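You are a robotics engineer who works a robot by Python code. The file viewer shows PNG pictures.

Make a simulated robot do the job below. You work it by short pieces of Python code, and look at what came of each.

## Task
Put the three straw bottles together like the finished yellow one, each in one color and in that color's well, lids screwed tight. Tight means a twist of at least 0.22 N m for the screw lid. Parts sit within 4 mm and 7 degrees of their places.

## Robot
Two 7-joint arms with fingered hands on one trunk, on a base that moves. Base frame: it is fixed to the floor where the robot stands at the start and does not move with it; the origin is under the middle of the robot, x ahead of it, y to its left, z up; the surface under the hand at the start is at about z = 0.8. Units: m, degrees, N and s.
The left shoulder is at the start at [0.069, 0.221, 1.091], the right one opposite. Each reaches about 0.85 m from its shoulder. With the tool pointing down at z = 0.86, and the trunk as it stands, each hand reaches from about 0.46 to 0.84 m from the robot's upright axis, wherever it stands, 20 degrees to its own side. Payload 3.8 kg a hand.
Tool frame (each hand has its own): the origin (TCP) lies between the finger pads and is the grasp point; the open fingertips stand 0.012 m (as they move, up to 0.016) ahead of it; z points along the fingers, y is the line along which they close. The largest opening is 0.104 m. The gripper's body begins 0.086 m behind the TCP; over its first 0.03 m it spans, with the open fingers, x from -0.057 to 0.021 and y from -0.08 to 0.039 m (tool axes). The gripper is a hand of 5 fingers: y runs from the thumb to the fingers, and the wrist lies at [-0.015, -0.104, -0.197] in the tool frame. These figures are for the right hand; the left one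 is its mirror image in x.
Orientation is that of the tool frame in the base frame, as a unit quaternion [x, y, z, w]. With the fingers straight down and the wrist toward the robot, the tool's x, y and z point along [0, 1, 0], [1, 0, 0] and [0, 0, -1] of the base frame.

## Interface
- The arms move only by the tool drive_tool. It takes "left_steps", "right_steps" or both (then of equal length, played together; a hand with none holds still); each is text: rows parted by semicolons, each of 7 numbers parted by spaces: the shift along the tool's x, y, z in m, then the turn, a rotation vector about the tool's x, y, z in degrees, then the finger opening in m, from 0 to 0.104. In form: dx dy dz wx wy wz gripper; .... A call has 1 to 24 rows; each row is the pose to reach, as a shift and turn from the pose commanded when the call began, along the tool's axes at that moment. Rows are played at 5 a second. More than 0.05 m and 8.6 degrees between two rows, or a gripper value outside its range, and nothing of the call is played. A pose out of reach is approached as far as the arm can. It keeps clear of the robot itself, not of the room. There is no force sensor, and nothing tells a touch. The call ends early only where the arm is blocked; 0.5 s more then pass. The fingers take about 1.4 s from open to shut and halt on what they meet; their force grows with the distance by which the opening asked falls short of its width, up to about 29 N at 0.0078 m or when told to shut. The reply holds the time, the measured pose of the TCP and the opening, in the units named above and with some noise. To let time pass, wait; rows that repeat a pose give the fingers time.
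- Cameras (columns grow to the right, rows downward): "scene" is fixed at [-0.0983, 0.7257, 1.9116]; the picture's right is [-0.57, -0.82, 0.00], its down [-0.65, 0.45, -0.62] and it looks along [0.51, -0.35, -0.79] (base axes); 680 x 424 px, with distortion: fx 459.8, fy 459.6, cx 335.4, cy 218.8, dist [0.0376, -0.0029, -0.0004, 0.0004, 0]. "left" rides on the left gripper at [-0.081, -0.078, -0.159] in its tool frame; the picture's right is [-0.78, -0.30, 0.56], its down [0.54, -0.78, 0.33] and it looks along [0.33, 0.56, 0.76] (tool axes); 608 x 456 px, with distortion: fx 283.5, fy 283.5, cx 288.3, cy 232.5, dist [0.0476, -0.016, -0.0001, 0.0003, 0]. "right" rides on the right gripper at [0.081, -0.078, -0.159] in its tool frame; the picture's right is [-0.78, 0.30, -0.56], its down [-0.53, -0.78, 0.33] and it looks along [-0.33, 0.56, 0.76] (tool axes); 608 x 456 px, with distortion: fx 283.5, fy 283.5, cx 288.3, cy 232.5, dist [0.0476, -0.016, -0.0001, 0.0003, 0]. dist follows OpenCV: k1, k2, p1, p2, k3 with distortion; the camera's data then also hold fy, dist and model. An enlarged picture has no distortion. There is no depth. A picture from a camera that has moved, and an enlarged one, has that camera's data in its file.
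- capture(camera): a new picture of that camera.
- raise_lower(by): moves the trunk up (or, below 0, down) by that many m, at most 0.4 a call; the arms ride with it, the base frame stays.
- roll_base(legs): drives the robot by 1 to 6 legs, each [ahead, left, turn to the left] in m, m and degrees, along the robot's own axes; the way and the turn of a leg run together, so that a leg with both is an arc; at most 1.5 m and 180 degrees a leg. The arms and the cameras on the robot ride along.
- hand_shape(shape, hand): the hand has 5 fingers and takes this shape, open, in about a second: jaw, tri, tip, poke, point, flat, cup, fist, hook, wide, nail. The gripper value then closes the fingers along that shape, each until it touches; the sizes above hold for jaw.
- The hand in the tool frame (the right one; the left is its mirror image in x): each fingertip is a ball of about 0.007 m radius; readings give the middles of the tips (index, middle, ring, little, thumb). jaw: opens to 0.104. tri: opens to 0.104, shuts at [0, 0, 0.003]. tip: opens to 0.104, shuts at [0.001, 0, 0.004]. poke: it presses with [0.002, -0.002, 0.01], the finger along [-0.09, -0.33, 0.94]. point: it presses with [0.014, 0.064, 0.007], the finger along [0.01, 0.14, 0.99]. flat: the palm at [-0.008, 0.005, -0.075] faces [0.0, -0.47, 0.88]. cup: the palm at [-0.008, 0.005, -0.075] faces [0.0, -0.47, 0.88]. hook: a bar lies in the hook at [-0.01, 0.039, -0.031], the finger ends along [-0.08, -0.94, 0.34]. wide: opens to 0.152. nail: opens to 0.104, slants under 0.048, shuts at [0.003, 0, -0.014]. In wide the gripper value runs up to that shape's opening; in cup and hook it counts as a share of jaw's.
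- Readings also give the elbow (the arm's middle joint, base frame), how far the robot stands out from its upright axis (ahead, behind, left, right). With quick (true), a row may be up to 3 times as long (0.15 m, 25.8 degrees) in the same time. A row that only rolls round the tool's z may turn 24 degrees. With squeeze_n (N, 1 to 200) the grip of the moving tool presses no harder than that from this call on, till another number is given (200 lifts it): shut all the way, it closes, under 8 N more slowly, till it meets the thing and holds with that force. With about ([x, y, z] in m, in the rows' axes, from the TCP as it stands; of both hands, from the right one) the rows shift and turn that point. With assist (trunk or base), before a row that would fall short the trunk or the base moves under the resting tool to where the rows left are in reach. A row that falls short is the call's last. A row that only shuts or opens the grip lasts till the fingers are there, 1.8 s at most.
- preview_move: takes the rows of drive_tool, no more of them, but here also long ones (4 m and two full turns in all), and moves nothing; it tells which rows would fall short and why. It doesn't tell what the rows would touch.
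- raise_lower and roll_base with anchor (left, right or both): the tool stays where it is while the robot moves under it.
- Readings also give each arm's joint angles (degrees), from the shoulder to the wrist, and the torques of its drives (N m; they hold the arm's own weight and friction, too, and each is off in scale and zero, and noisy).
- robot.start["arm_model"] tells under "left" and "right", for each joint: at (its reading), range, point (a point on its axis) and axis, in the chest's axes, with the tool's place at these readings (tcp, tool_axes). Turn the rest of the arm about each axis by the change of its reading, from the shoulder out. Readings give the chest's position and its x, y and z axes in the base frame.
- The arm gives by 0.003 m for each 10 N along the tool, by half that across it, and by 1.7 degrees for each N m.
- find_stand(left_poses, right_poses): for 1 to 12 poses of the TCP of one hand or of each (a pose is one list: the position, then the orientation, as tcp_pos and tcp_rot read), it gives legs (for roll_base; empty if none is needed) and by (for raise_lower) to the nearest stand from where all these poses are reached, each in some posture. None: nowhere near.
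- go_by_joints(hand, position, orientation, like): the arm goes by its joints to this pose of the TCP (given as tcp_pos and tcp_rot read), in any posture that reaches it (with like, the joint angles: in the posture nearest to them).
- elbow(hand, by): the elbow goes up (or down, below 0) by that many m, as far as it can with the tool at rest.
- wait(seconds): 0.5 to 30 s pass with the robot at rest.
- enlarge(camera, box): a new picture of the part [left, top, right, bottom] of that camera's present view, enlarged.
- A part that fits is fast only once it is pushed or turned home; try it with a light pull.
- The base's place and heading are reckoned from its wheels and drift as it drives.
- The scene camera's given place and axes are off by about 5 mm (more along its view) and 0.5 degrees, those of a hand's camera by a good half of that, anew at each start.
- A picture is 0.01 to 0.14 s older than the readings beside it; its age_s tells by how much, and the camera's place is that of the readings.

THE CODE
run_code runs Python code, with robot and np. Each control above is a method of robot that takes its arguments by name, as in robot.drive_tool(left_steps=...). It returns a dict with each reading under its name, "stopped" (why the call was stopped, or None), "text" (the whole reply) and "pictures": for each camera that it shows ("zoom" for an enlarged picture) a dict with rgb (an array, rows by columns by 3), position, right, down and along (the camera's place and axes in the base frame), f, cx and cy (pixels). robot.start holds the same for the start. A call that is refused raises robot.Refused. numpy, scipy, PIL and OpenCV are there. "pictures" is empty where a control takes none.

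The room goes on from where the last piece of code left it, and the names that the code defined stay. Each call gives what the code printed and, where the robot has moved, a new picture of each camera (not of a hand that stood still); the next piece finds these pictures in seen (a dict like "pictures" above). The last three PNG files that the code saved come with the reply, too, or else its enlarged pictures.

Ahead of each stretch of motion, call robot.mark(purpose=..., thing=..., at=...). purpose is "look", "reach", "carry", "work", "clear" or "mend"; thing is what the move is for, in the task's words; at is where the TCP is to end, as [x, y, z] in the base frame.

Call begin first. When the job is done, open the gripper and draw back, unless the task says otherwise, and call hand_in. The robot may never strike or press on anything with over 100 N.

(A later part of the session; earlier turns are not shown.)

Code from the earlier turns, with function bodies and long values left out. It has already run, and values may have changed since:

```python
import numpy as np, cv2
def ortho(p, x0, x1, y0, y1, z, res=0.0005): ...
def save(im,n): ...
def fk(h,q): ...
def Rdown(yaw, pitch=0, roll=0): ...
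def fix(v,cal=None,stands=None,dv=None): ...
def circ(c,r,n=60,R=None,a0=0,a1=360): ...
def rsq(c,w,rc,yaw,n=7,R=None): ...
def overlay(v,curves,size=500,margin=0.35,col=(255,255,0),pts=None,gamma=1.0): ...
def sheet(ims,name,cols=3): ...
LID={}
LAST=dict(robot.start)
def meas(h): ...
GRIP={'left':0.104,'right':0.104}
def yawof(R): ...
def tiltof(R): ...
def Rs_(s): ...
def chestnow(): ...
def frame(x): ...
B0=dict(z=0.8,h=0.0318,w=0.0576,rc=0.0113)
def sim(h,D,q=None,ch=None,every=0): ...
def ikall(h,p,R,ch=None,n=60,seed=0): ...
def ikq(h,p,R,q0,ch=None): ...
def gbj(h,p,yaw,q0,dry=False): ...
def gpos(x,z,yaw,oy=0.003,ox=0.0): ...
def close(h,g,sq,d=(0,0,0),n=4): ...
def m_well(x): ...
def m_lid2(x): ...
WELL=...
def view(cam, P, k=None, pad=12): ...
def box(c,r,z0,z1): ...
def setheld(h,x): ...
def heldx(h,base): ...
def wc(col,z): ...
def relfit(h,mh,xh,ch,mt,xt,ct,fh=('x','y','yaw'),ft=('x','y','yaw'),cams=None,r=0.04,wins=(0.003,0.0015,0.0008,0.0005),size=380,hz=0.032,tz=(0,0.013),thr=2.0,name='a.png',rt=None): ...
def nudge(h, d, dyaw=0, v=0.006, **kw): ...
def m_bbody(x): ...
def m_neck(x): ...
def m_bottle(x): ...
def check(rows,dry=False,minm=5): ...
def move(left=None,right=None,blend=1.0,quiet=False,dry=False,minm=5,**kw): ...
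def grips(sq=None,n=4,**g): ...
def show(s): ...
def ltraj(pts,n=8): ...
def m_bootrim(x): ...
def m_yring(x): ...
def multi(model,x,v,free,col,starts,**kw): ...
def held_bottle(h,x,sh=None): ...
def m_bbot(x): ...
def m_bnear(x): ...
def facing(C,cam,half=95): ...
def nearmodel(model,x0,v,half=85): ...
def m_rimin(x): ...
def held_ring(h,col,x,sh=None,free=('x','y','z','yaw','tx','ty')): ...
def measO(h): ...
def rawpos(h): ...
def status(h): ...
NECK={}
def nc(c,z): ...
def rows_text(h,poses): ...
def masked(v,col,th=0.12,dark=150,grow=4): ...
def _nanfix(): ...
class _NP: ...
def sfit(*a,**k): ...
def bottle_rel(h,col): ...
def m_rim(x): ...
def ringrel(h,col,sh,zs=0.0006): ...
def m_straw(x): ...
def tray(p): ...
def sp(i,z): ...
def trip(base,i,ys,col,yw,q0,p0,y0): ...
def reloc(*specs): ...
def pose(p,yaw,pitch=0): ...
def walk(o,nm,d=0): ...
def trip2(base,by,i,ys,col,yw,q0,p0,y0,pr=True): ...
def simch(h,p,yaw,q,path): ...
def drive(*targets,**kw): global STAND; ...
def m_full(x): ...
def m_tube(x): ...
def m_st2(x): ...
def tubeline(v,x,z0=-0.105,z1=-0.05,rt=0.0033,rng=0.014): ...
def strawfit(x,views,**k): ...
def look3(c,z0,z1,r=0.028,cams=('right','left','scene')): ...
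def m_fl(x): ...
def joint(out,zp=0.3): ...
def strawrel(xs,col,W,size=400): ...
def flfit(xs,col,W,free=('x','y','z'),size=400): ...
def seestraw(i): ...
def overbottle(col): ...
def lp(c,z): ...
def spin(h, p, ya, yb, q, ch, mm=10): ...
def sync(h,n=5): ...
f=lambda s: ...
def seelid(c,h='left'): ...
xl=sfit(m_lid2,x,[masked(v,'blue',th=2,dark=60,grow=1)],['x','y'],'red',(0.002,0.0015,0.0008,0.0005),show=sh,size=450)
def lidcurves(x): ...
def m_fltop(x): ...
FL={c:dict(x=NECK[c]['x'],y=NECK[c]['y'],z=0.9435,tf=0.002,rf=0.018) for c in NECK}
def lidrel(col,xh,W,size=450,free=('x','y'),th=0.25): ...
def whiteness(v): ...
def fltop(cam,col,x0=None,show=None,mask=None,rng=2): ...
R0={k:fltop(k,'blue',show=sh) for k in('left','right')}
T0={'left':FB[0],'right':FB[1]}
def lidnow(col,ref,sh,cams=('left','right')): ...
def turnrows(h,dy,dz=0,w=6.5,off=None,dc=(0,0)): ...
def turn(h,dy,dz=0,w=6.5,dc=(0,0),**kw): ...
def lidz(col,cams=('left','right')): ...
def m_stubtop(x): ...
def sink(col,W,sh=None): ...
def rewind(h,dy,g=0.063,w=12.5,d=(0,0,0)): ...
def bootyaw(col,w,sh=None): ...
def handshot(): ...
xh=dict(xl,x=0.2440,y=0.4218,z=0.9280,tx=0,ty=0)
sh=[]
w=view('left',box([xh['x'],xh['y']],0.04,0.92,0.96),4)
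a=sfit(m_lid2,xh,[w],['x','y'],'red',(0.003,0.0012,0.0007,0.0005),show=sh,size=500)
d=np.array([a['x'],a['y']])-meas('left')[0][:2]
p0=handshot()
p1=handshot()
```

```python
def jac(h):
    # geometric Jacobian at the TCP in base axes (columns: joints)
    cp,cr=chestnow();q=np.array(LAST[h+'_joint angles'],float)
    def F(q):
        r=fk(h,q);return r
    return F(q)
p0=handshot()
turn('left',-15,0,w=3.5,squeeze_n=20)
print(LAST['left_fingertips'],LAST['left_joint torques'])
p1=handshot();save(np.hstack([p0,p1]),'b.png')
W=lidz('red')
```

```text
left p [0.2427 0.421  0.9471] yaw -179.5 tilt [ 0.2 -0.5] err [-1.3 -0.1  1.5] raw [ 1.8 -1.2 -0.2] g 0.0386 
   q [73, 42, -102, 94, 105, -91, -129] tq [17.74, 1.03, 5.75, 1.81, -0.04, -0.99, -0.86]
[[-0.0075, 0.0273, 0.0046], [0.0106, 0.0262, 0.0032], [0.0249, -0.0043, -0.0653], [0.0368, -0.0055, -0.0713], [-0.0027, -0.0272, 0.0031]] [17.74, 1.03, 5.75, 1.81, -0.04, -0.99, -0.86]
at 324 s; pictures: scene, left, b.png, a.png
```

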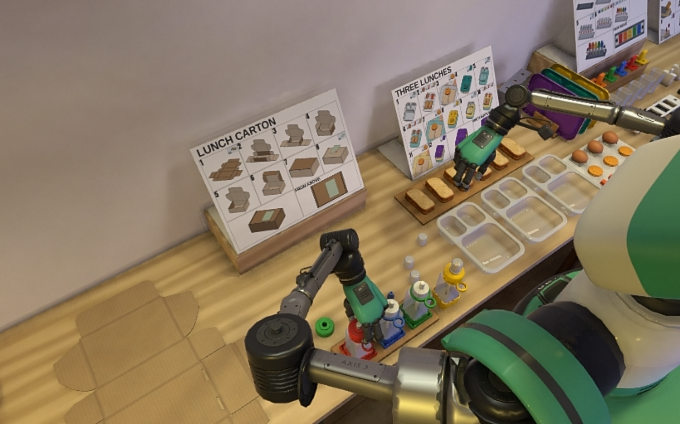

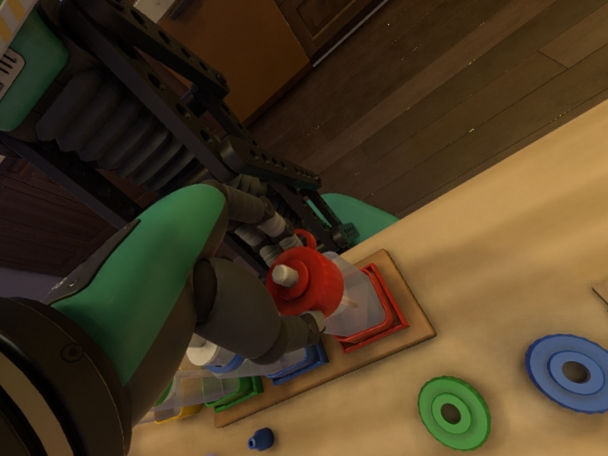

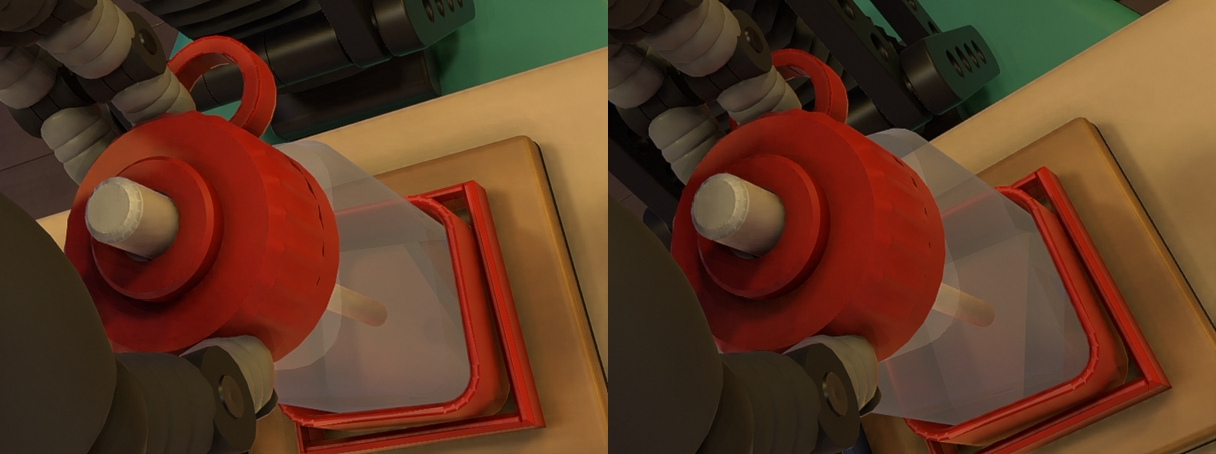

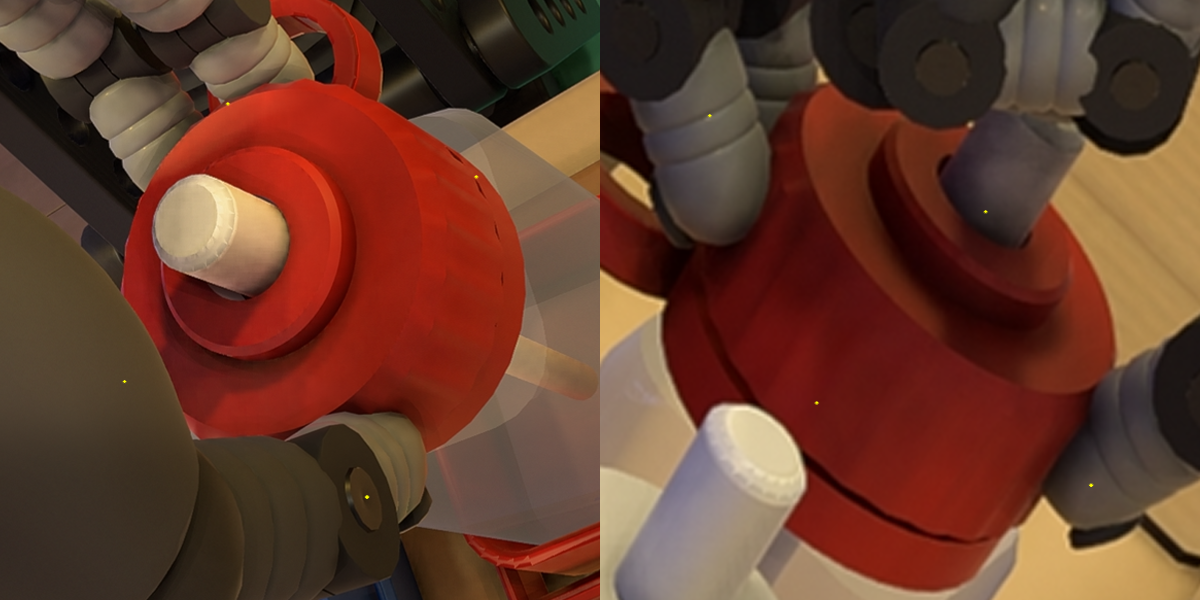

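```python
print(B0,WELL)
w=view('left',box(nc('red',0),0.045,0.81,0.85),3);save(w,'b.png')
```

```text
{'z': 0.7993, 'h': 0.0318, 'w': 0.0576, 'rc': 0.0113} {'green': {'x': np.float64(0.24410695377341568), 'y': np.float64(0.2411653165470228), 'z': 0.8106725110156913, 'h': 0.012565054151418436, 'wo': 0.06722879493148687, 'wi': 0.060040249158922226, 'yaw': -0.08757957593662354, 'p': 0.09004157375470766}, 'blue': {'x': np.float64(0.24424458694364734), 'y': np.float64(0.3312067851119841), 'z': 0.8106725110156913, 'h': 0.012565054151418436, 'wo': 0.06722879493148687, 'wi': 0.060040249158922226, 'yaw': -0.08757957593662354, 'p': 0.09004157375470766}, 'red': {'x': np.float64(0.244382220113879), 'y': np.float64(0.4212482536769454), 'z': 0.8106725110156913, 'h': 0.012565054151418436, 'wo': 0.06722879493148687, 'wi': 0.060040249158922226, 'yaw': -0.08757957593662354, 'p': 0.09004157375470766}}
at 324 s; pictures: b.png
```

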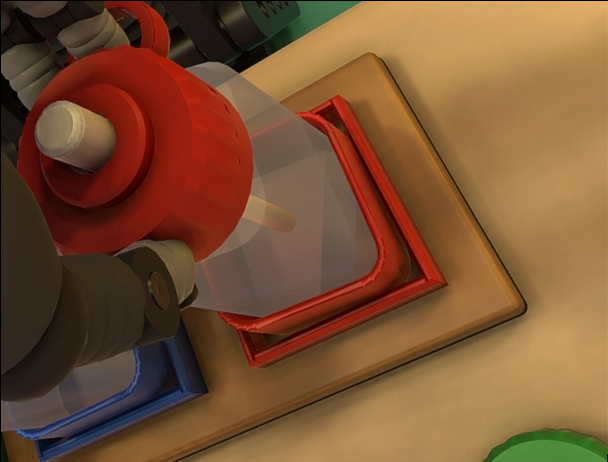

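```python
def m_boottop(x):
    c,R=frame(x);return [([rsq(c+R@[0,0,x['h']-0.0005],x['w']-0.0002,x['rc'],x['yaw'],R=R)],0),([rsq(c+R@[0,0,x['h']],x['wi'],x['rci'],x['yaw'],R=R)],-1)]
def bootpose(col,w,sh,ys=(-6,-3,0,3)):
    x0=dict(B0,x=WELL[col]['x'],y=WELL[col]['y'],z=0.8107,yaw=0,wi=0.0515,rci=0.0085)
    md=nearmodel(m_boottop,x0,w,100) if False else m_boottop
    b=multi(md,x0,w,['x','y','yaw'],col,[dict(yaw=y,x=a,y=c) for y in ys for a in(-0.001,0.001) for c in(-0.001,0.001)],win=(0.0015,0.0008,0.0005))
    b=sfit(md,b,[w],['x','y','yaw'],col,(0.0005,),show=sh,size=500)
    e=sfit(m_well,WELL[col],[w],['x','y','yaw'],col,(0.002,0.001,0.0005),show=sh,size=500);return b,e
sh=[];b,e=bootpose('red',w,sh)
V=fix(w);sh.append(cv2.resize(ortho(V,0.2,0.29,0.377,0.467,0.8422,0.00018),(500,500)));sheet(sh,'a.png')
```

```text
x 0.2439±0.0, y 0.4200±0.1, yaw -3.3±0.2 | inl 34/114
x 0.2434±0.0, y 0.4214±0.0, yaw -0.2±0.1 | inl 38/98
at 324 s; pictures: a.png
```

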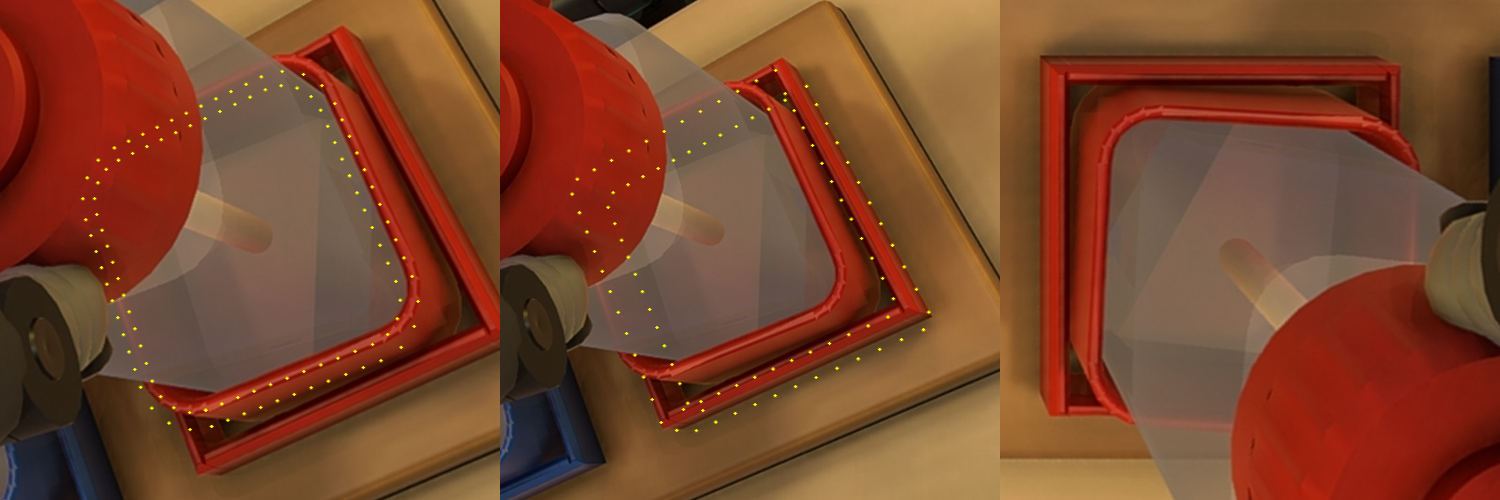

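```python
HS=[((0.085,-0.084,-0.167),0.035),((0.035,-0.09,-0.18),0.02),((-0.015,-0.104,-0.197),0.05),((-0.015,-0.02,-0.105),0.045),((-0.015,-0.06,-0.15),0.045),((0,-0.045,-0.07),0.025),((0,0.035,-0.06),0.025),((-0.035,0,-0.07),0.023)]
TOP={'red':0.968,'blue':0.968,'green':0.968}
def hspheres(h,s):
    g=s[6]/2+0.007;L=HS+[((0,-g,0.003),0.0105),((0,-g-0.008,-0.03),0.014),((0.009,g,0.004),0.0105),((-0.009,g,0.004),0.0105),((0.009,g+0.008,-0.025),0.012),((-0.009,g+0.008,-0.025),0.012)]
    P=np.array([p for p,r in L]);P[:,0]*=1 if h=='right' else -1
    return s[:3]+P@Rs_(s).T,np.array([r for p,r in L])
def clear(h,D,skip=(),extra=()):
    O=[('yellow',0.2355,0.1375,0.033,0.94),('yellow cap',0.2355,0.1375,0.013,0.977)]+list(extra)
    for c in NECK: O+=[(c+' body',NECK[c]['x'],NECK[c]['y'],0.036,0.919),(c+' lid',NECK[c]['x'],NECK[c]['y'],0.025,0.951),(c+' top',NECK[c]['x'],NECK[c]['y'],0.013,TOP[c])]
    best={}
    for i,s in enumerate(D):
        P,r=hspheres(h,s)
        for n,x,y,R,zt in O:
            if any(n.startswith(k) for k in skip): continue
            d=np.hypot(np.maximum(np.hypot(P[:,0]-x,P[:,1]-y)-R,0),np.maximum(P[:,2]-zt,0))-r
            if d.min()<best.get(n,(9,))[0]: best[n]=(round(float(d.min()),3),i,int(d.argmin()))
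    print('   clearance',sorted(best.items(),key=lambda a:a[1][0])[:3])
def seq(h,q,pts,skip=()):
    D=ltraj(pts);D[:,6]=0.065;s=sim(h,D,q);print(f(s));clear(h,D,skip);return s['q']
q=LAST['left_joint angles']
q=seq('left',q,[(nc('red',0.946),-180),(nc('red',1.0),-175),(lp('blue',0.99)+[-0.02,-0.02,0],-120),(lp('blue',0.9),-60),(lp('blue',0.817),-60)],('red lid','red top'))
q=seq('left',q,[(lp('blue',0.817),-60),(lp('blue',0.9),-55),([0.36,0.47,0.995],-10),(nc('blue',0.997)+[0.05,0.02,0],28),(nc('blue',0.994),28)])
q1=q
q=seq('left',q,[(nc('blue',0.994),28),(nc('blue',0.948),28),(nc('blue',0.946),-235),(nc('blue',0.946),28),(nc('blue',0.946),-235),(nc('blue',0.946),28),(nc('blue',0.946),-200)],('blue',))
q=seq('left',q,[(nc('blue',0.946),-200),(nc('blue',1.0),-195),(lp('green',0.99)+[-0.01,-0.02,0],-140),(lp('green',0.9),-100),(lp('green',0.817),-100)],('blue lid','blue top'))
q=seq('left',q,[(lp('green',0.817),-100),(lp('green',0.93)+[0.01,0,0],-90),([0.36,0.38,0.995],-30),(nc('green',0.997)+[0.05,0.02,0],20),(nc('green',0.994),20)])
q=seq('left',q,[(nc('green',0.994),20),(nc('green',0.948),20),(nc('green',0.946),-235),(nc('green',0.946),20),(nc('green',0.946),-235),(nc('green',0.946),20),(nc('green',0.946),-220)],('green',))
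```

```text
m22 j6 e0.000 j4 75 st 7 ez 1.24 q[51, 59, -94, 75, 130, -28, -81]
   clearance [('red body', (0.04, 0, 10)), ('blue lid', (0.056, 0, 11)), ('blue body', (0.063, 0, 11))]
m10 j6 e0.000 j4 81 st 28 ez 1.24 q[66, 38, -100, 130, 28, -105, 122]
   clearance [('blue top', (0.014, 14, 8)), ('blue lid', (0.031, 14, 8)), ('red top', (0.034, 11, 8))]
m0 j3 e0.150 j4 87 st 15 ez 1.22 q[101, 7, -141, 87, -43, 72, 31]
   clearance [('green lid', (0.014, 15, 10)), ('red lid', (0.015, 16, 8)), ('green body', (0.016, 52, 11))]
m2 j3 e0.000 j4 61 st 7 ez 1.27 q[77, 33, -138, 61, -10, 44, 57]
   clearance [('red top', (0.021, 6, 10)), ('red body', (0.029, 13, 10)), ('red lid', (0.029, 7, 10))]
m0 j3 e0.178 j4 70 st 16 ez 1.30 q[97, 9, -124, 121, 53, -86, 142]
   clearance [('green top', (0.014, 18, 8)), ('blue top', (0.027, 14, 8)), ('green lid', (0.031, 18, 8))]
m0 j3 e0.018 j4 74 st 7 ez 1.33 q[96, -10, -136, 74, -47, 80, 24]
   clearance [('blue lid', (0.015, 15, 8)), ('blue top', (0.017, 147, 9)), ('blue body', (0.018, 148, 8))]
at 324 s; pictures: none, as the robot has not moved
```

```python
def lidseq(c,yl,q,y0,y1=-235):
    mid={'blue':[0.36,0.47,0.995],'green':[0.36,0.38,0.995]}[c]
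    D=ltraj([(lp(c,0.88),yl),(lp(c,0.817),yl),(lp(c,0.92)+[0.01,0,0],yl+8),(mid,(yl+y0)/2),(nc(c,0.997)+[0.05,0.02,0],y0),(nc(c,0.994),y0),(nc(c,0.948),y0)]);s=sim('left',D,q)
    ya,qa,sa=spin('left',nc(c,0.948),y0,100,s['q'],None,7);yb,qb,sb=spin('left',nc(c,0.948),y0,-300,s['q'],None,7)
    s2=sim('left',ltraj([(nc(c,0.948),y0),(nc(c,0.946),yb),(nc(c,0.946),y0),(nc(c,0.946),yb),(nc(c,0.946),y0),(nc(c,0.946),yb)]),s['q'])
    print(np.round(q).astype(int),'| carry',f(s),'| range %d j%d, %d j%d'%(ya,sa['j'],yb,sb['j']),'| 3 strokes',f(s2))
for c,yl in(('blue',-60),('green',-100)):
    S=[s for s in ikall('left',lp(c,0.88),Rdown(yl),None,n=120) if s[0][2]<-25 and s[0][0]>0];S=sorted(S,key=lambda s:-s[0][2]);print(c)
    last=0
    for q,m,el in S:
        if q[2]<last-7 and q[2]>-100: lidseq(c,yl,q,22);last=q[2]
```

```text
blue
[ 10  52 -25  87  85 -54 -60] | carry m10 j6 e0.000 j4 75 st 14 ez 1.08 q[3, 26, -50, 126, -17, -98, 73] | range 37 j6, -188 j6 | 3 strokes m9 j6 e0.000 j4 87 st 13 ez 1.09 q[59, 27, -83, 87, 92, -103, -126]
[ 14  56 -33  87  90 -50 -59] | carry m8 j6 e0.000 j4 75 st 16 ez 1.09 q[9, 30, -55, 126, -12, -99, 78] | range 29 j6, -203 j6 | 3 strokes m7 j6 e0.000 j4 87 st 13 ez 1.10 q[64, 24, -90, 87, 91, -105, -136]
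[ 18  59 -41  87  94 -47 -60] | carry m8 j6 e0.000 j4 75 st 17 ez 1.10 q[14, 33, -59, 126, -9, -100, 83] | range 29 j6, -210 j6 | 3 strokes m7 j6 e0.000 j4 87 st 14 ez 1.11 q[67, 23, -95, 87, 92, -105, -141]
[ 23  62 -48  87  98 -44 -60] | carry m7 j6 e0.000 j4 75 st 18 ez 1.11 q[19, 35, -64, 126, -5, -101, 88] | range 29 j6, -225 j6 | 3 strokes m7 j6 e0.000 j4 87 st 14 ez 1.12 q[72, 20, -102, 90, 90, -105, -151]
[ 28  64 -56  87 101 -41 -61] | carry m7 j6 e0.000 j4 75 st 18 ez 1.13 q[25, 37, -70, 126, -1, -101, 92] | range 29 j6, -248 j7 | 3 strokes m7 j7 e0.000 j4 87 st 15 ez 1.13 q[77, 18, -110, 95, 84, -104, -165]
[ 33  65 -63  87 105 -39 -61] | carry m8 j6 e0.000 j4 75 st 19 ez 1.14 q[31, 39, -75, 126, 3, -101, 97] | range 29 j6, -248 j7 | 3 strokes m7 j7 e0.000 j4 87 st 16 ez 1.15 q[80, 16, -113, 95, 87, -101, -165]
[ 39  66 -70  87 108 -36 -63] | carry m8 j6 e0.000 j4 75 st 20 ez 1.16 q[38, 40, -81, 126, 6, -100, 101] | range 29 j6, -248 j7 | 3 strokes m7 j7 e0.000 j4 87 st 17 ez 1.16 q[83, 15, -117, 95, 90, -98, -165]
[ 48  67 -83  87 114 -33 -65] | carry m10 j6 e0.000 j4 75 st 22 ez 1.19 q[49, 40, -92, 126, 13, -99, 109] | range 29 j6, -75 j3 | 3 strokes m13 j4 e0.000 j4 119 st 20 ez 1.19 q[89, 54, -126, 119, 74, -21, -7]
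[ 54  67 -90  87 118 -31 -66] | carry m12 j6 e0.000 j4 75 st 23 ez 1.21 q[55, 40, -98, 126, 16, -98, 114] | range 37 j6, -75 j3 | 3 strokes m8 j3 e0.000 j4 119 st 20 ez 1.20 q[94, 52, -132, 119, 73, -18, -4]
[ 60  67 -98  87 122 -30 -68] | carry m12 j4 e0.000 j4 75 st 25 ez 1.23 q[63, 39, -106, 126, 20, -96, 119] | range 37 j6, -60 j3 | 3 strokes m13 j4 e0.000 j4 124 st 11 ez 1.21 q[86, 56, -125, 124, 41, -26, 33]
green
[ 23  32 -25  75  75 -85 -90] | carry m12 j6 e0.000 j4 61 st 11 ez 1.06 q[-2, 2, -49, 115, -36, -96, 63] | range 44 j6, -180 j6 | 3 strokes m8 j6 e0.000 j4 77 st 10 ez 1.06 q[55, 13, -77, 77, 88, -103, -116]
[ 26  37 -34  75  81 -80 -89] | carry m7 j6 e0.000 j4 61 st 12 ez 1.06 q[5, 8, -55, 115, -28, -101, 71] | range 37 j6, -195 j6 | 3 strokes m7 j6 e0.000 j4 74 st 11 ez 1.06 q[61, 10, -86, 74, 91, -104, -127]
[ 30  40 -42  75  87 -76 -89] | carry m4 j6 e0.000 j4 61 st 13 ez 1.07 q[12, 13, -60, 115, -21, -104, 77] | range 29 j6, -203 j6 | 3 strokes m8 j6 e0.000 j4 74 st 12 ez 1.07 q[66, 8, -93, 74, 94, -103, -133]
[ 34  43 -50  75  93 -72 -89] | carry m2 j6 e0.000 j4 61 st 14 ez 1.08 q[19, 16, -66, 115, -14, -106, 84] | range 22 j6, -225 j6 | 3 strokes m7 j6 e0.000 j4 74 st 13 ez 1.08 q[71, 4, -102, 75, 93, -105, -149]
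[ 41  47 -61  75 100 -67 -89] | carry m1 j6 e0.000 j4 61 st 15 ez 1.10 q[29, 20, -75, 115, -5, -108, 93] | range 22 j6, -248 j7 | 3 strokes m8 j6 e0.000 j4 74 st 15 ez 1.11 q[78, 0, -112, 80, 91, -102, -164]
[ 46  48 -69  75 105 -64 -90] | carry m1 j6 e0.000 j4 61 st 16 ez 1.12 q[36, 21, -81, 115, 2, -108, 100] | range 22 j6, -248 j7 | 3 strokes m8 j6 e0.000 j4 74 st 17 ez 1.13 q[81, -1, -115, 80, 95, -100, -164]
[ 50  49 -77  75 110 -61 -91] | carry m2 j6 e0.000 j4 61 st 17 ez 1.14 q[42, 22, -86, 115, 8, -107, 106] | range 22 j6, -248 j7 | 3 strokes m8 j7 e0.000 j4 74 st 22 ez 1.15 q[84, -3, -118, 80, 99, -97, -164]
[ 56  50 -86  75 116 -58 -93] | carry m4 j6 e0.000 j4 61 st 19 ez 1.17 q[50, 22, -93, 115, 15, -106, 113] | range 22 j6, -83 j3 | 3 strokes m9 j6 e0.000 j4 113 st 18 ez 1.16 q[92, 34, -128, 113, 73, -18, 3]
[ 63  50 -97  75 123 -54 -95] | carry m7 j6 e0.000 j4 61 st 22 ez 1.20 q[61, 20, -103, 115, 24, -103, 122] | range 29 j6, -75 j3 | 3 strokes m10 j6 e0.000 j4 115 st 11 ez 1.18 q[90, 35, -127, 115, 54, -21, 25]
at 324 s; pictures: none, as the robot has not moved
```

```python
robot.mark(purpose='clear',thing='red lid',at=[0.26,0.44,1.005])
grips(left=0.064,n=3)
move(left=[dict(d=[0,0,0.045],v=0.018),dict(p=[0.265,0.445,1.008],yaw=-168,g=0.065)])
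def jclear(h,p,yaw,q0,skip=()):
    q=ikq(h,p,Rdown(yaw),q0);qa=np.array(LAST[h+'_joint angles']);cp,cr=chestnow();D=[]
    for t in np.linspace(0,1,16):
        pp,RR,pts,axs=fk(h,qa+(q-qa)*t);R=cr@RR;D.append(np.r_[cp+cr@pp,yawof(R),tiltof(R),GRIP[h]])
    print(q.round());clear(h,np.array(D),skip);print(np.array(D)[::3,:6].round(3))
jclear('left',lp('blue',0.88),-60,[31,65,-60,87,103,-40,-61])
W=look3(nc('red',0),0.81,0.975,0.045,cams=('left','right','scene'))
sheet([overlay(w,[circ(nc('red',0.82),0.03,2),circ(nc('red',0.96),0.03,2)],600,0.2) for w in W],'a.png')
```

```text
left p [0.2444 0.4213 0.9465] yaw 179.3 tilt [ 0.2 -0.3] err [0.4 0.2 0.9] raw [-0.8 -0.  -0.1] g 0.0658 
   q [73, 42, -102, 94, 104, -91, -130] tq [17.7, 0.8, 6.07, 1.16, 0.46, -0.57, -0.08]
left p [0.2643 0.4442 1.0082] yaw -168.1 tilt [ 0.3 -0.4] err [-0.7 -0.8  0.2] raw [-1.4 -0.7 -0.8] g 0.0658 
   q [79, 50, -98, 96, 112, -94, -122] tq [18.35, 1.52, 6.32, 1.2, 0.28, -0.47, -0.13]
[ 31.  65. -60.  87. 103. -40. -61.]
   clearance [('red lid', (-0.011, 6, 10)), ('red top', (-0.011, 4, 10)), ('red body', (-0.003, 8, 10))]
[[   0.264    0.444    1.009 -167.947    0.262   -0.291]
 [   0.278    0.435    0.976 -146.891    2.104    1.351]
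 [   0.295    0.44     0.948 -125.011    2.15     1.931]
 [   0.313    0.458    0.921 -102.93     1.538    1.45 ]
 [   0.33     0.491    0.898  -81.111    0.879    0.561]
 [   0.345    0.537    0.88   -59.998    0.001   -0.001]]
at 328 s; pictures: scene, left, a.png
```

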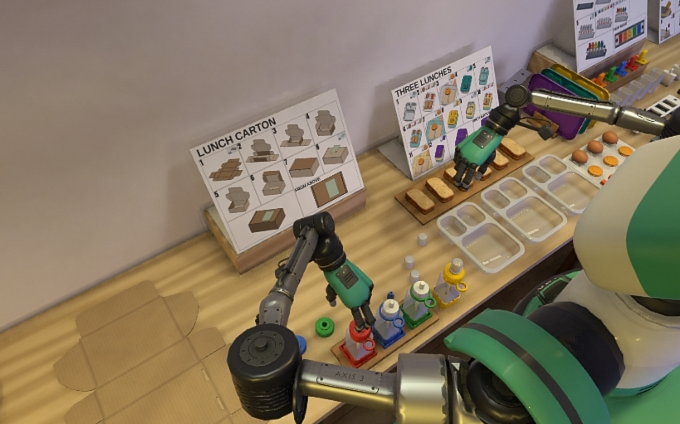

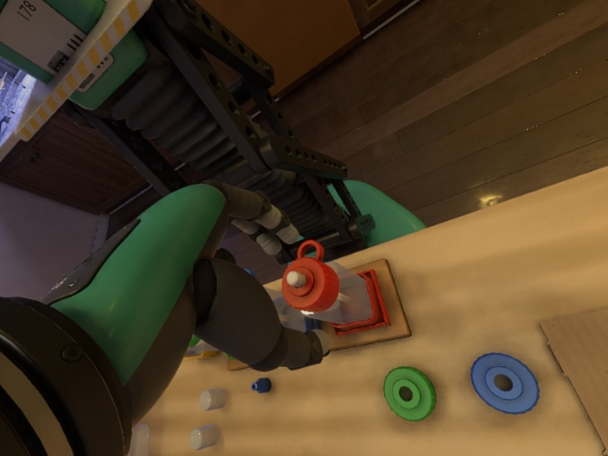

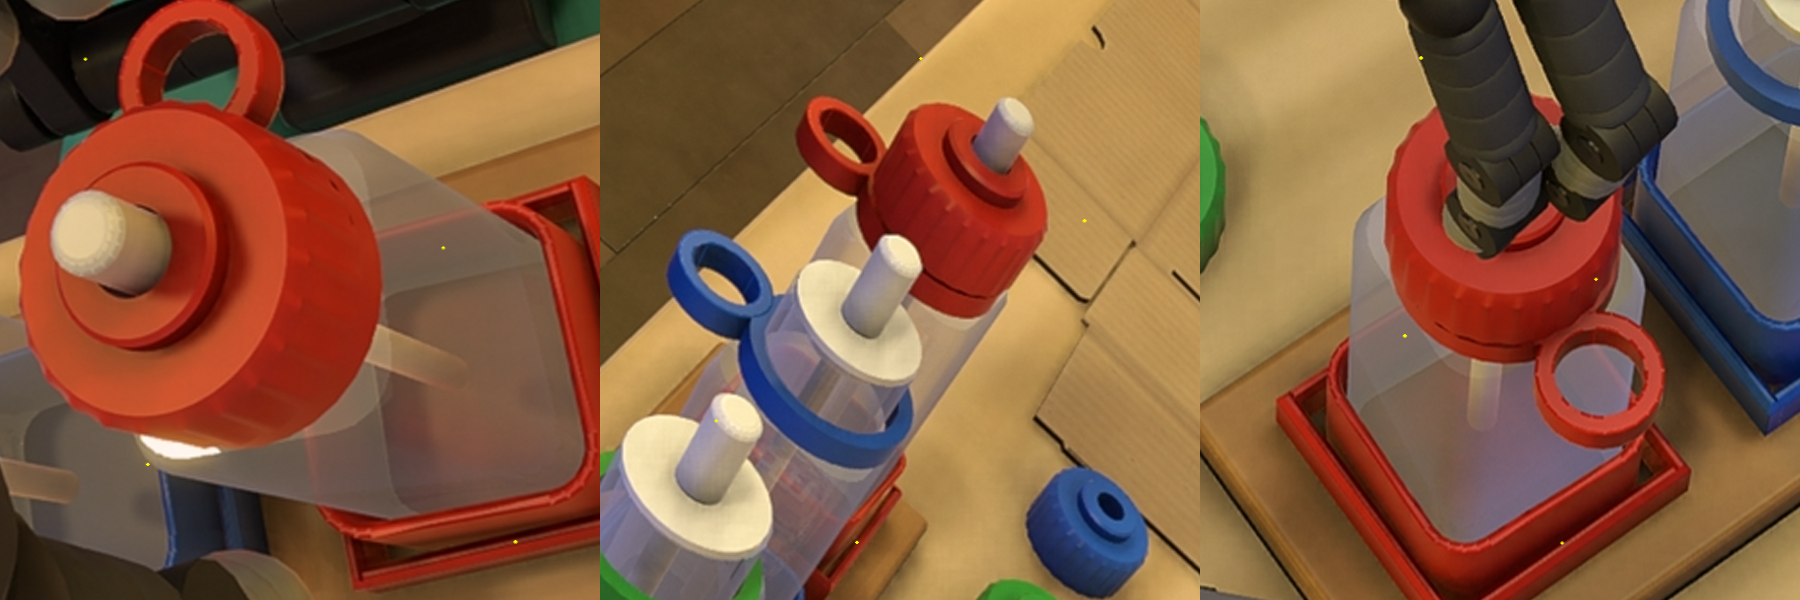

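```python
qh=sim('left',ltraj([(lp('blue',0.88),-60),(lp('blue',0.99),-60)]),[31,65,-60,87,103,-40,-61])['q'];print(qh)
jclear('left',lp('blue',0.99),-60,qh)
```

```text
[ 37.6  75.3 -56.3 100.9 103.  -47.  -49.6]
[ 38.  75. -56. 101. 103. -47. -50.]
   clearance [('red top', (-0.002, 6, 10)), ('red lid', (0.012, 7, 10)), ('red body', (0.043, 8, 10))]
[[   0.264    0.444    1.009 -167.947    0.262   -0.291]
 [   0.274    0.443    0.993 -146.306    2.82     0.428]
 [   0.289    0.453    0.983 -123.978    3.621    0.751]
 [   0.306    0.473    0.978 -101.725    3.361    0.624]
 [   0.325    0.502    0.98   -80.187    2.252    0.335]
 [   0.345    0.537    0.99   -60.       0.      -0.   ]]
at 328 s; pictures: none, as the robot has not moved
```

```python
robot.mark(purpose='reach',thing='blue lid',at=[0.345,0.537,0.817])
move(left=[dict(p=[0.335,0.53,0.99],yaw=-112)])
jclear('left',lp('blue',0.88),-60,[31,65,-60,87,103,-40,-61])
```

```text
left p [0.3341 0.5306 0.9893] yaw -111.7 tilt [ 0.7 -0.4] err [-0.9  0.6 -0.7] raw [-0.6 -0.  -0.8] g 0.0658 
   q [76, 62, -96, 83, 123, -74, -101] tq [16.9, 3.15, 6.76, 0.81, 0.41, -0.08, -0.16]
[ 31.  65. -60.  87. 103. -40. -60.]
   clearance [('red body', (0.06, 5, 10)), ('red lid', (0.063, 5, 12)), ('red top', (0.072, 4, 12))]
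[[   0.334    0.531    0.99  -111.804    0.672   -0.435]
 [   0.337    0.525    0.962 -101.957    1.588   -0.658]
 [   0.34     0.522    0.937  -91.71     1.978   -0.628]
 [   0.342    0.523    0.915  -81.196    1.844   -0.456]
 [   0.344    0.528    0.896  -70.569    1.187   -0.227]
 [   0.345    0.537    0.88   -60.002   -0.005   -0.005]]
at 330 s; pictures: scene, left
```

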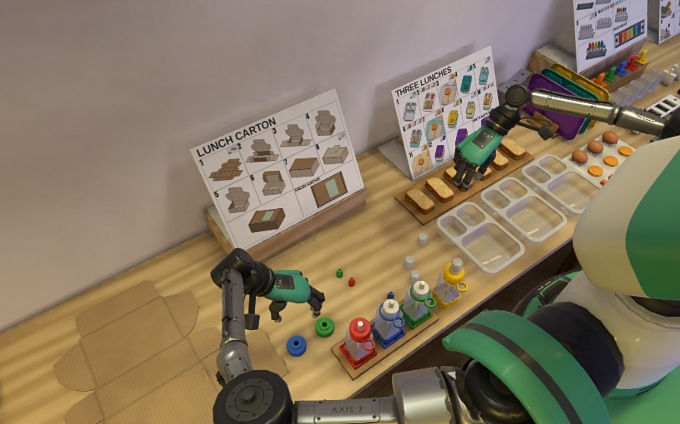

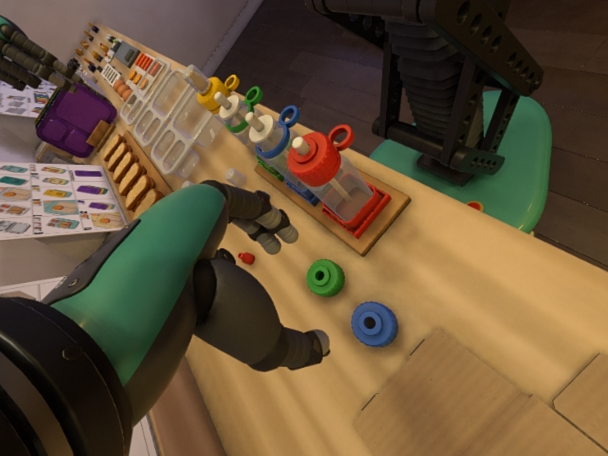

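```python
gbj('left',lp('blue',0.872),-58,[31,65,-60,87,103,-40,-61])
x=seelid('blue');LID['blue']=x
move(left=[dict(p=gpos(x,0.8168,-58,oy=0.0),g=0.063,v=0.018)])
x=seelid('blue');d=np.array([x['x'],x['y']])-meas('left')[0][:2];assert np.linalg.norm(d)<0.004
close('left',0.0,15,d=(d[0]*0.7,d[1]*0.7,0),n=3)
v=view('left',box(lp('blue',0),0.035,0.799,0.83));sh=[]
xl=sfit(m_lid2,x,[masked(v,'red',th=2,dark=40,grow=1)],['x','y'],'blue',(0.002,0.0015,0.0008,0.0005),show=sh,size=450);sheet(sh,'a.png');setheld('left',xl)
```

```text
[ 31.  64. -60.  87. 102. -38. -59.]
  tcp [0.33 0.53 0.99] z [-0.    0.01 -1.  ] elbow [0.09 0.71 1.3 ]
  tcp [0.34 0.53 0.96] z [-0.01  0.03 -1.  ] elbow [0.08 0.71 1.28]
  tcp [0.34 0.52 0.93] z [-0.01  0.04 -1.  ] elbow [0.07 0.71 1.26]
  tcp [0.34 0.52 0.91] z [-0.01  0.04 -1.  ] elbow [0.06 0.72 1.25]
  tcp [0.34 0.53 0.89] z [-0.01  0.02 -1.  ] elbow [0.04 0.72 1.24]
  tcp [0.34 0.54 0.87] z [-0. -0. -1.] elbow [0.03 0.72 1.22]
left p [0.3437 0.5381 0.8711] yaw -57.6 tilt [ 0.1 -0.2] err [ 0.  0. -0.] raw [-0.2 -0.8  1.3] g 0.0658 
   q [29, 64, -57, 87, 101, -38, -58] tq [13.99, 9.23, 6.34, 2.79, 0.23, 0.51, -0.17]
None
x 0.3437±0.0, y 0.5373±0.0 | inl 70/123
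lid-TCP [-0.  -0.8]
left p [0.3449 0.5365 0.819 ] yaw -57.7 tilt [ 0.1 -0.1] err [ 1.2 -0.8  2.2] raw [-0.4 -0.9  1.6] g 0.0642 
   q [26, 56, -57, 76, 102, -37, -67] tq [13.74, 7.95, 5.56, 2.14, 0.31, 0.32, -0.17]
x 0.3454±0.0, y 0.5363±0.0 | inl 72/123
lid-TCP [ 0.5 -0.2]
left p [0.3454 0.5368 0.8189] yaw -57.7 tilt [ 0.1 -0.1] err [ 1.3 -0.4  2.1] raw [-0.2 -0.5  1.5] g 0.0399 
   q [26, 56, -57, 76, 102, -37, -67] tq [13.92, 9.2, 5.92, 2.43, 0.28, 0.26, -0.13]
   tips [[-0.0085, 0.0267, 0.0039], [0.0091, 0.0261, 0.0035], [-0.0003, -0.0278, 0.0032]]
x 0.3463±0.0, y 0.5367±0.0 | inl 53/123
in hand [ 0.7  0.5 18.9] axis [-0.1 -0.1] yaw rel 57.7
at 335 s; pictures: scene, left, a.png
```

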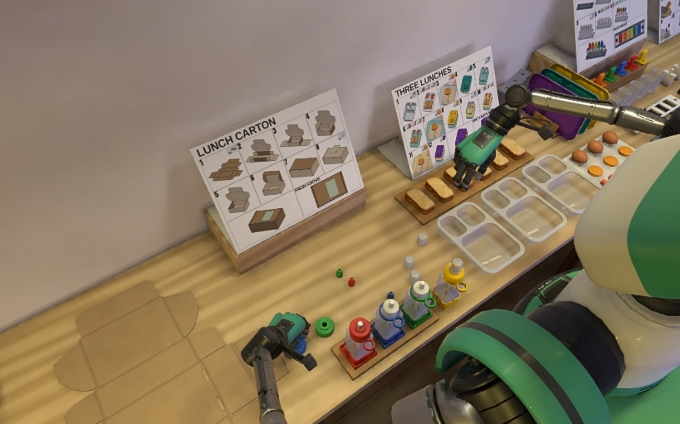

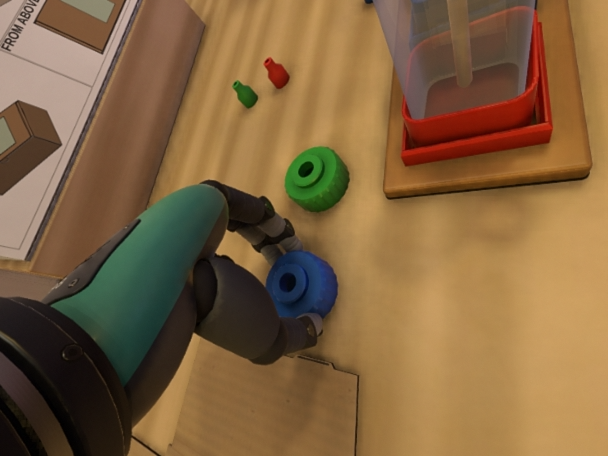

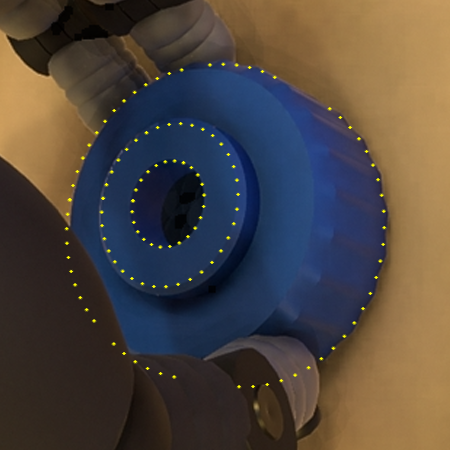

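```python
FL['blue'].update(x=0.2452,y=0.3294);NECK['blue'].update(x=0.2452,y=0.3294);NECK['red'].update(x=0.2440,y=0.4205)
robot.mark(purpose='carry',thing='blue lid to the blue bottle',at=[0.245,0.329,0.952])
wp=[dict(d=[0.003,0,0.05],v=0.022),dict(p=[0.36,0.52,0.93],yaw=-48),dict(p=[0.36,0.44,0.997],yaw=-12),dict(p=nc('blue',0.999)+[0.05,0.02,0],yaw=25),dict(p=nc('blue',0.995),v=0.02)]
rows=move(left=wp,blend=1.3,dry=True);clear('left',rows['left'],('blue',))
move(left=wp,blend=1.3)
def lidover(col,ref):
    global R0,T0
    sh=[];T0={k:fltop(k,col,show=sh) for k in('right',)}
    T0['left']=fltop('left',col,dict(T0['right']),sh,rng=1)
    R0={k:fltop(k,ref,show=sh) for k in('left','right')} if ref else None
    xh=heldx('left',xl);out=[]
    for k in('left','right'):
        w=view(k,box([xh['x'],xh['y']],0.028,xh['z'],xh['z']+0.026),6 if k=='right' else 4)
        a=sfit(m_lid2,xh,[w],['x','y'],col,(0.002,0.0012,0.0007,0.0005));sh.append(overlay(w,lidcurves(a),400,0.3))
        t=sfit(m_lid2,a,[w],['x','y','tx','ty'],col,(0.001,0.0006,0.0004))
        d=np.array([T0[k][i]-a[i] for i in'xy']);V=fix(w);kk=(np.array([a['x'],a['y']])-V['position'][:2])/(V['position'][2]-a['z']);print(k,(d*1e3).round(2),kk.round(2));out.append((d,kk))
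    s=joint(out,0.1);print('lid bottom z %.4f'%(xh['z']+s[2]));sheet(sh,'a.png');return s,xh['z']+s[2]
s,zl=lidover('blue','green')
```

```text
left {'q': [28.8, 35.7, -67.1, 130.8, 3.1, -109.8, 92.5], 'margin': 5, 'j': 6, 'err': 0.0, 'elbow': [0.06, 0.61, 1.13], 'ezmin': 1.13, 'j4': 76, 'step': 21, 'n': 19}
ok True
   clearance [('red lid', (0.055, 16, 11)), ('red top', (0.057, 15, 11)), ('green lid', (0.062, 18, 10))]
left p [0.2441 0.3295 0.9976] yaw 24.6 tilt [-0.  -0.6] err [-1.1  0.1  2.6] raw [-0.9 -0.8  1.2] g 0.0392 
   q [27, 35, -66, 132, 2, -110, 91] tq [10.19, 0.01, 4.7, 4.93, -0.48, 0.04, -0.09]
x 0.2453±0.0, y 0.3304±0.0 | inl 90/121
x 0.2456±0.0, y 0.3308±0.0 | inl 48/121
x 0.2426±0.0, y 0.2401±0.0 | inl 53/121
x 0.2423±0.0, y 0.2389±0.0 | inl 65/121
x 0.2445±0.0, y 0.3298±0.0 | inl 54/123
x 0.2442±0.1, y 0.3293±0.0, tx -1.3±0.1, ty 0.3±0.1 | inl 45/123
left [1.13 1.05] [0.22 0.58]
x 0.2440±0.0, y 0.3271±0.1 | inl 52/123
x 0.2440±0.0, y 0.3270±0.0, tx 0.0±0.1, ty -0.3±0.2 | inl 52/123
right [1.31 3.28] [-0.16  1.73]
joint: shift mm [1.17 0.22] held higher by -1.68
lid bottom z 0.9770
at 340 s; pictures: scene, left, a.png
```

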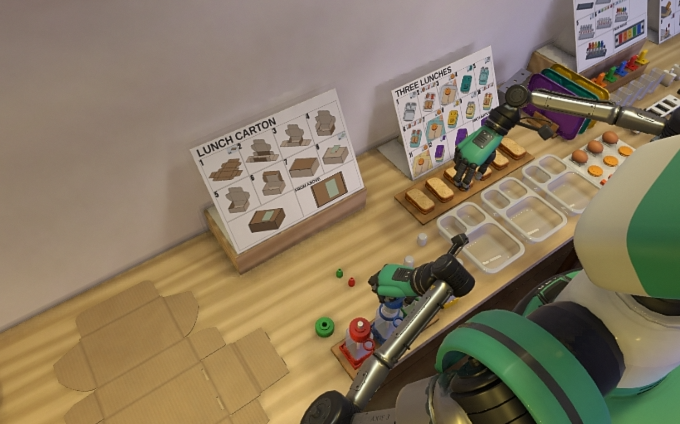

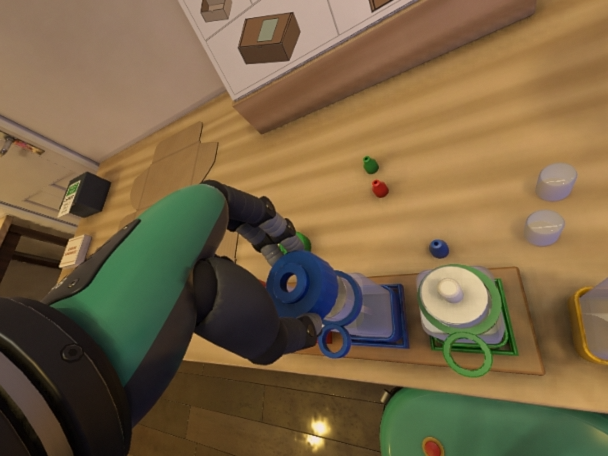

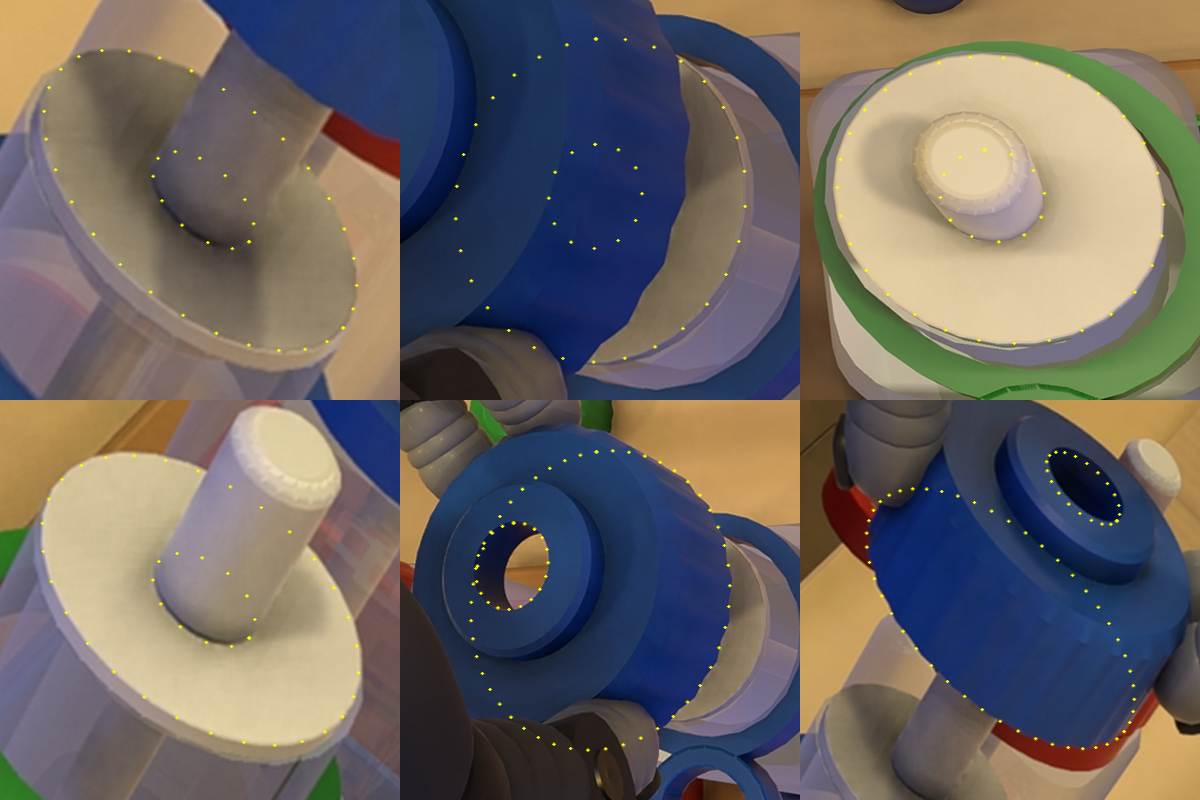

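```python
nudge('left',[0.0012,0.0,-0.0225],v=0.007)
sh=[];s,zl=lidnow('blue','green',sh);sheet(sh,'a.png',4)
```

```text
left p [0.2455 0.3287 0.9722] yaw 24.7 tilt [ 0.1 -0.5] err [-0.9 -0.7 -0.3] raw [ 0.1 -0.5  0.7] g 0.0392 
   q [26, 36, -67, 129, 0, -106, 92] tq [10.27, -0.19, 4.23, 5.28, -0.64, 0.04, 0.01]
x 0.2458±0.0, y 0.3290±0.0 | inl 52/123
x 0.2420±0.0, y 0.2389±0.0 | inl 71/121
left [-0.76  0.66] [0.21 0.58]
x 0.2457±0.0, y 0.3310±0.1 | inl 47/123
x 0.2422±0.0, y 0.2388±0.0 | inl 62/121
right [-0.38 -0.65] [-0.14  1.58]
joint: shift mm [-0.52  1.37] held higher by 1.27
lid bottom z 0.9545
at 341 s; pictures: scene, left, a.png
```

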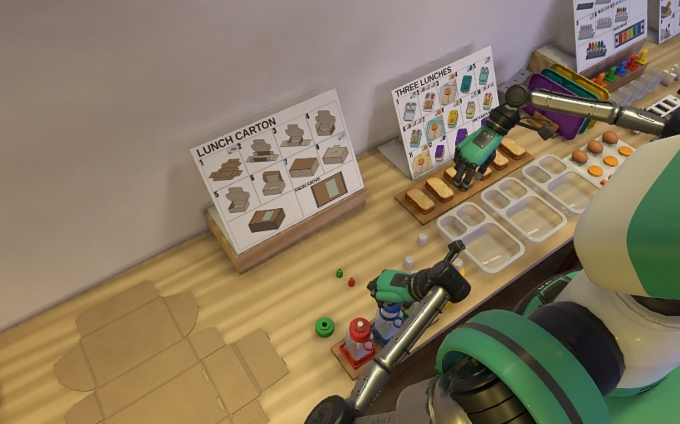

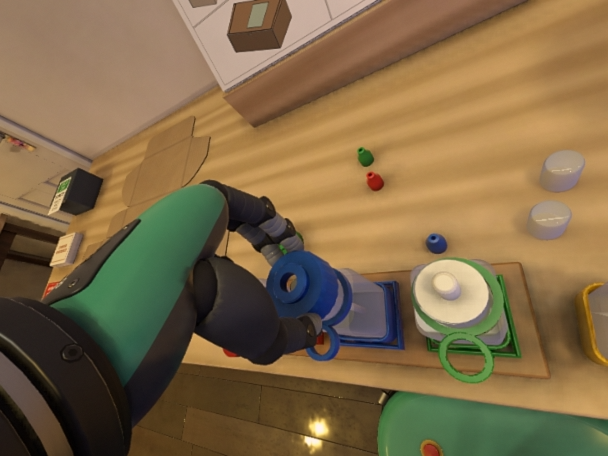

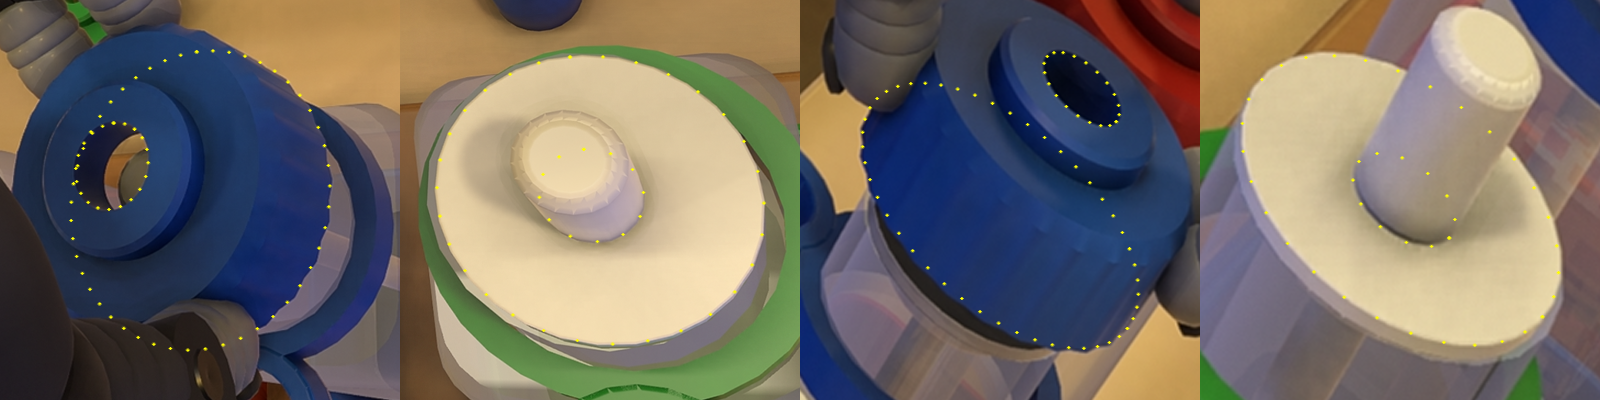

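```python
nudge('left',[-0.0005,0.0009,-0.0235],v=0.003)
sh=[];s,zl=lidnow('blue','green',sh);sheet(sh,'a.png',4)
```

```text
left p [0.2436 0.3304 0.9515] yaw 24.7 tilt [-0.2 -0.6] err [-2.3  0.1  2.5] raw [-0.7  0.6  1.7] g 0.0394 
   q [25, 36, -69, 126, -1, -103, 94] tq [7.53, 0.72, 3.19, 3.69, 0.01, 0.09, -0.19]
x 0.2445±0.0, y 0.3305±0.0 | inl 47/123
x 0.2414±0.0, y 0.2395±0.0 | inl 113/121
left [-0.12 -0.2 ] [0.22 0.58]
x 0.2446±0.0, y 0.3333±0.0 | inl 64/123
x 0.2422±0.0, y 0.2389±0.0 | inl 66/121
right [ 0.71 -2.94] [-0.13  1.47]
joint: shift mm [0.43 1.42] held higher by 2.92
lid bottom z 0.9355
at 343 s; pictures: scene, left, a.png
```

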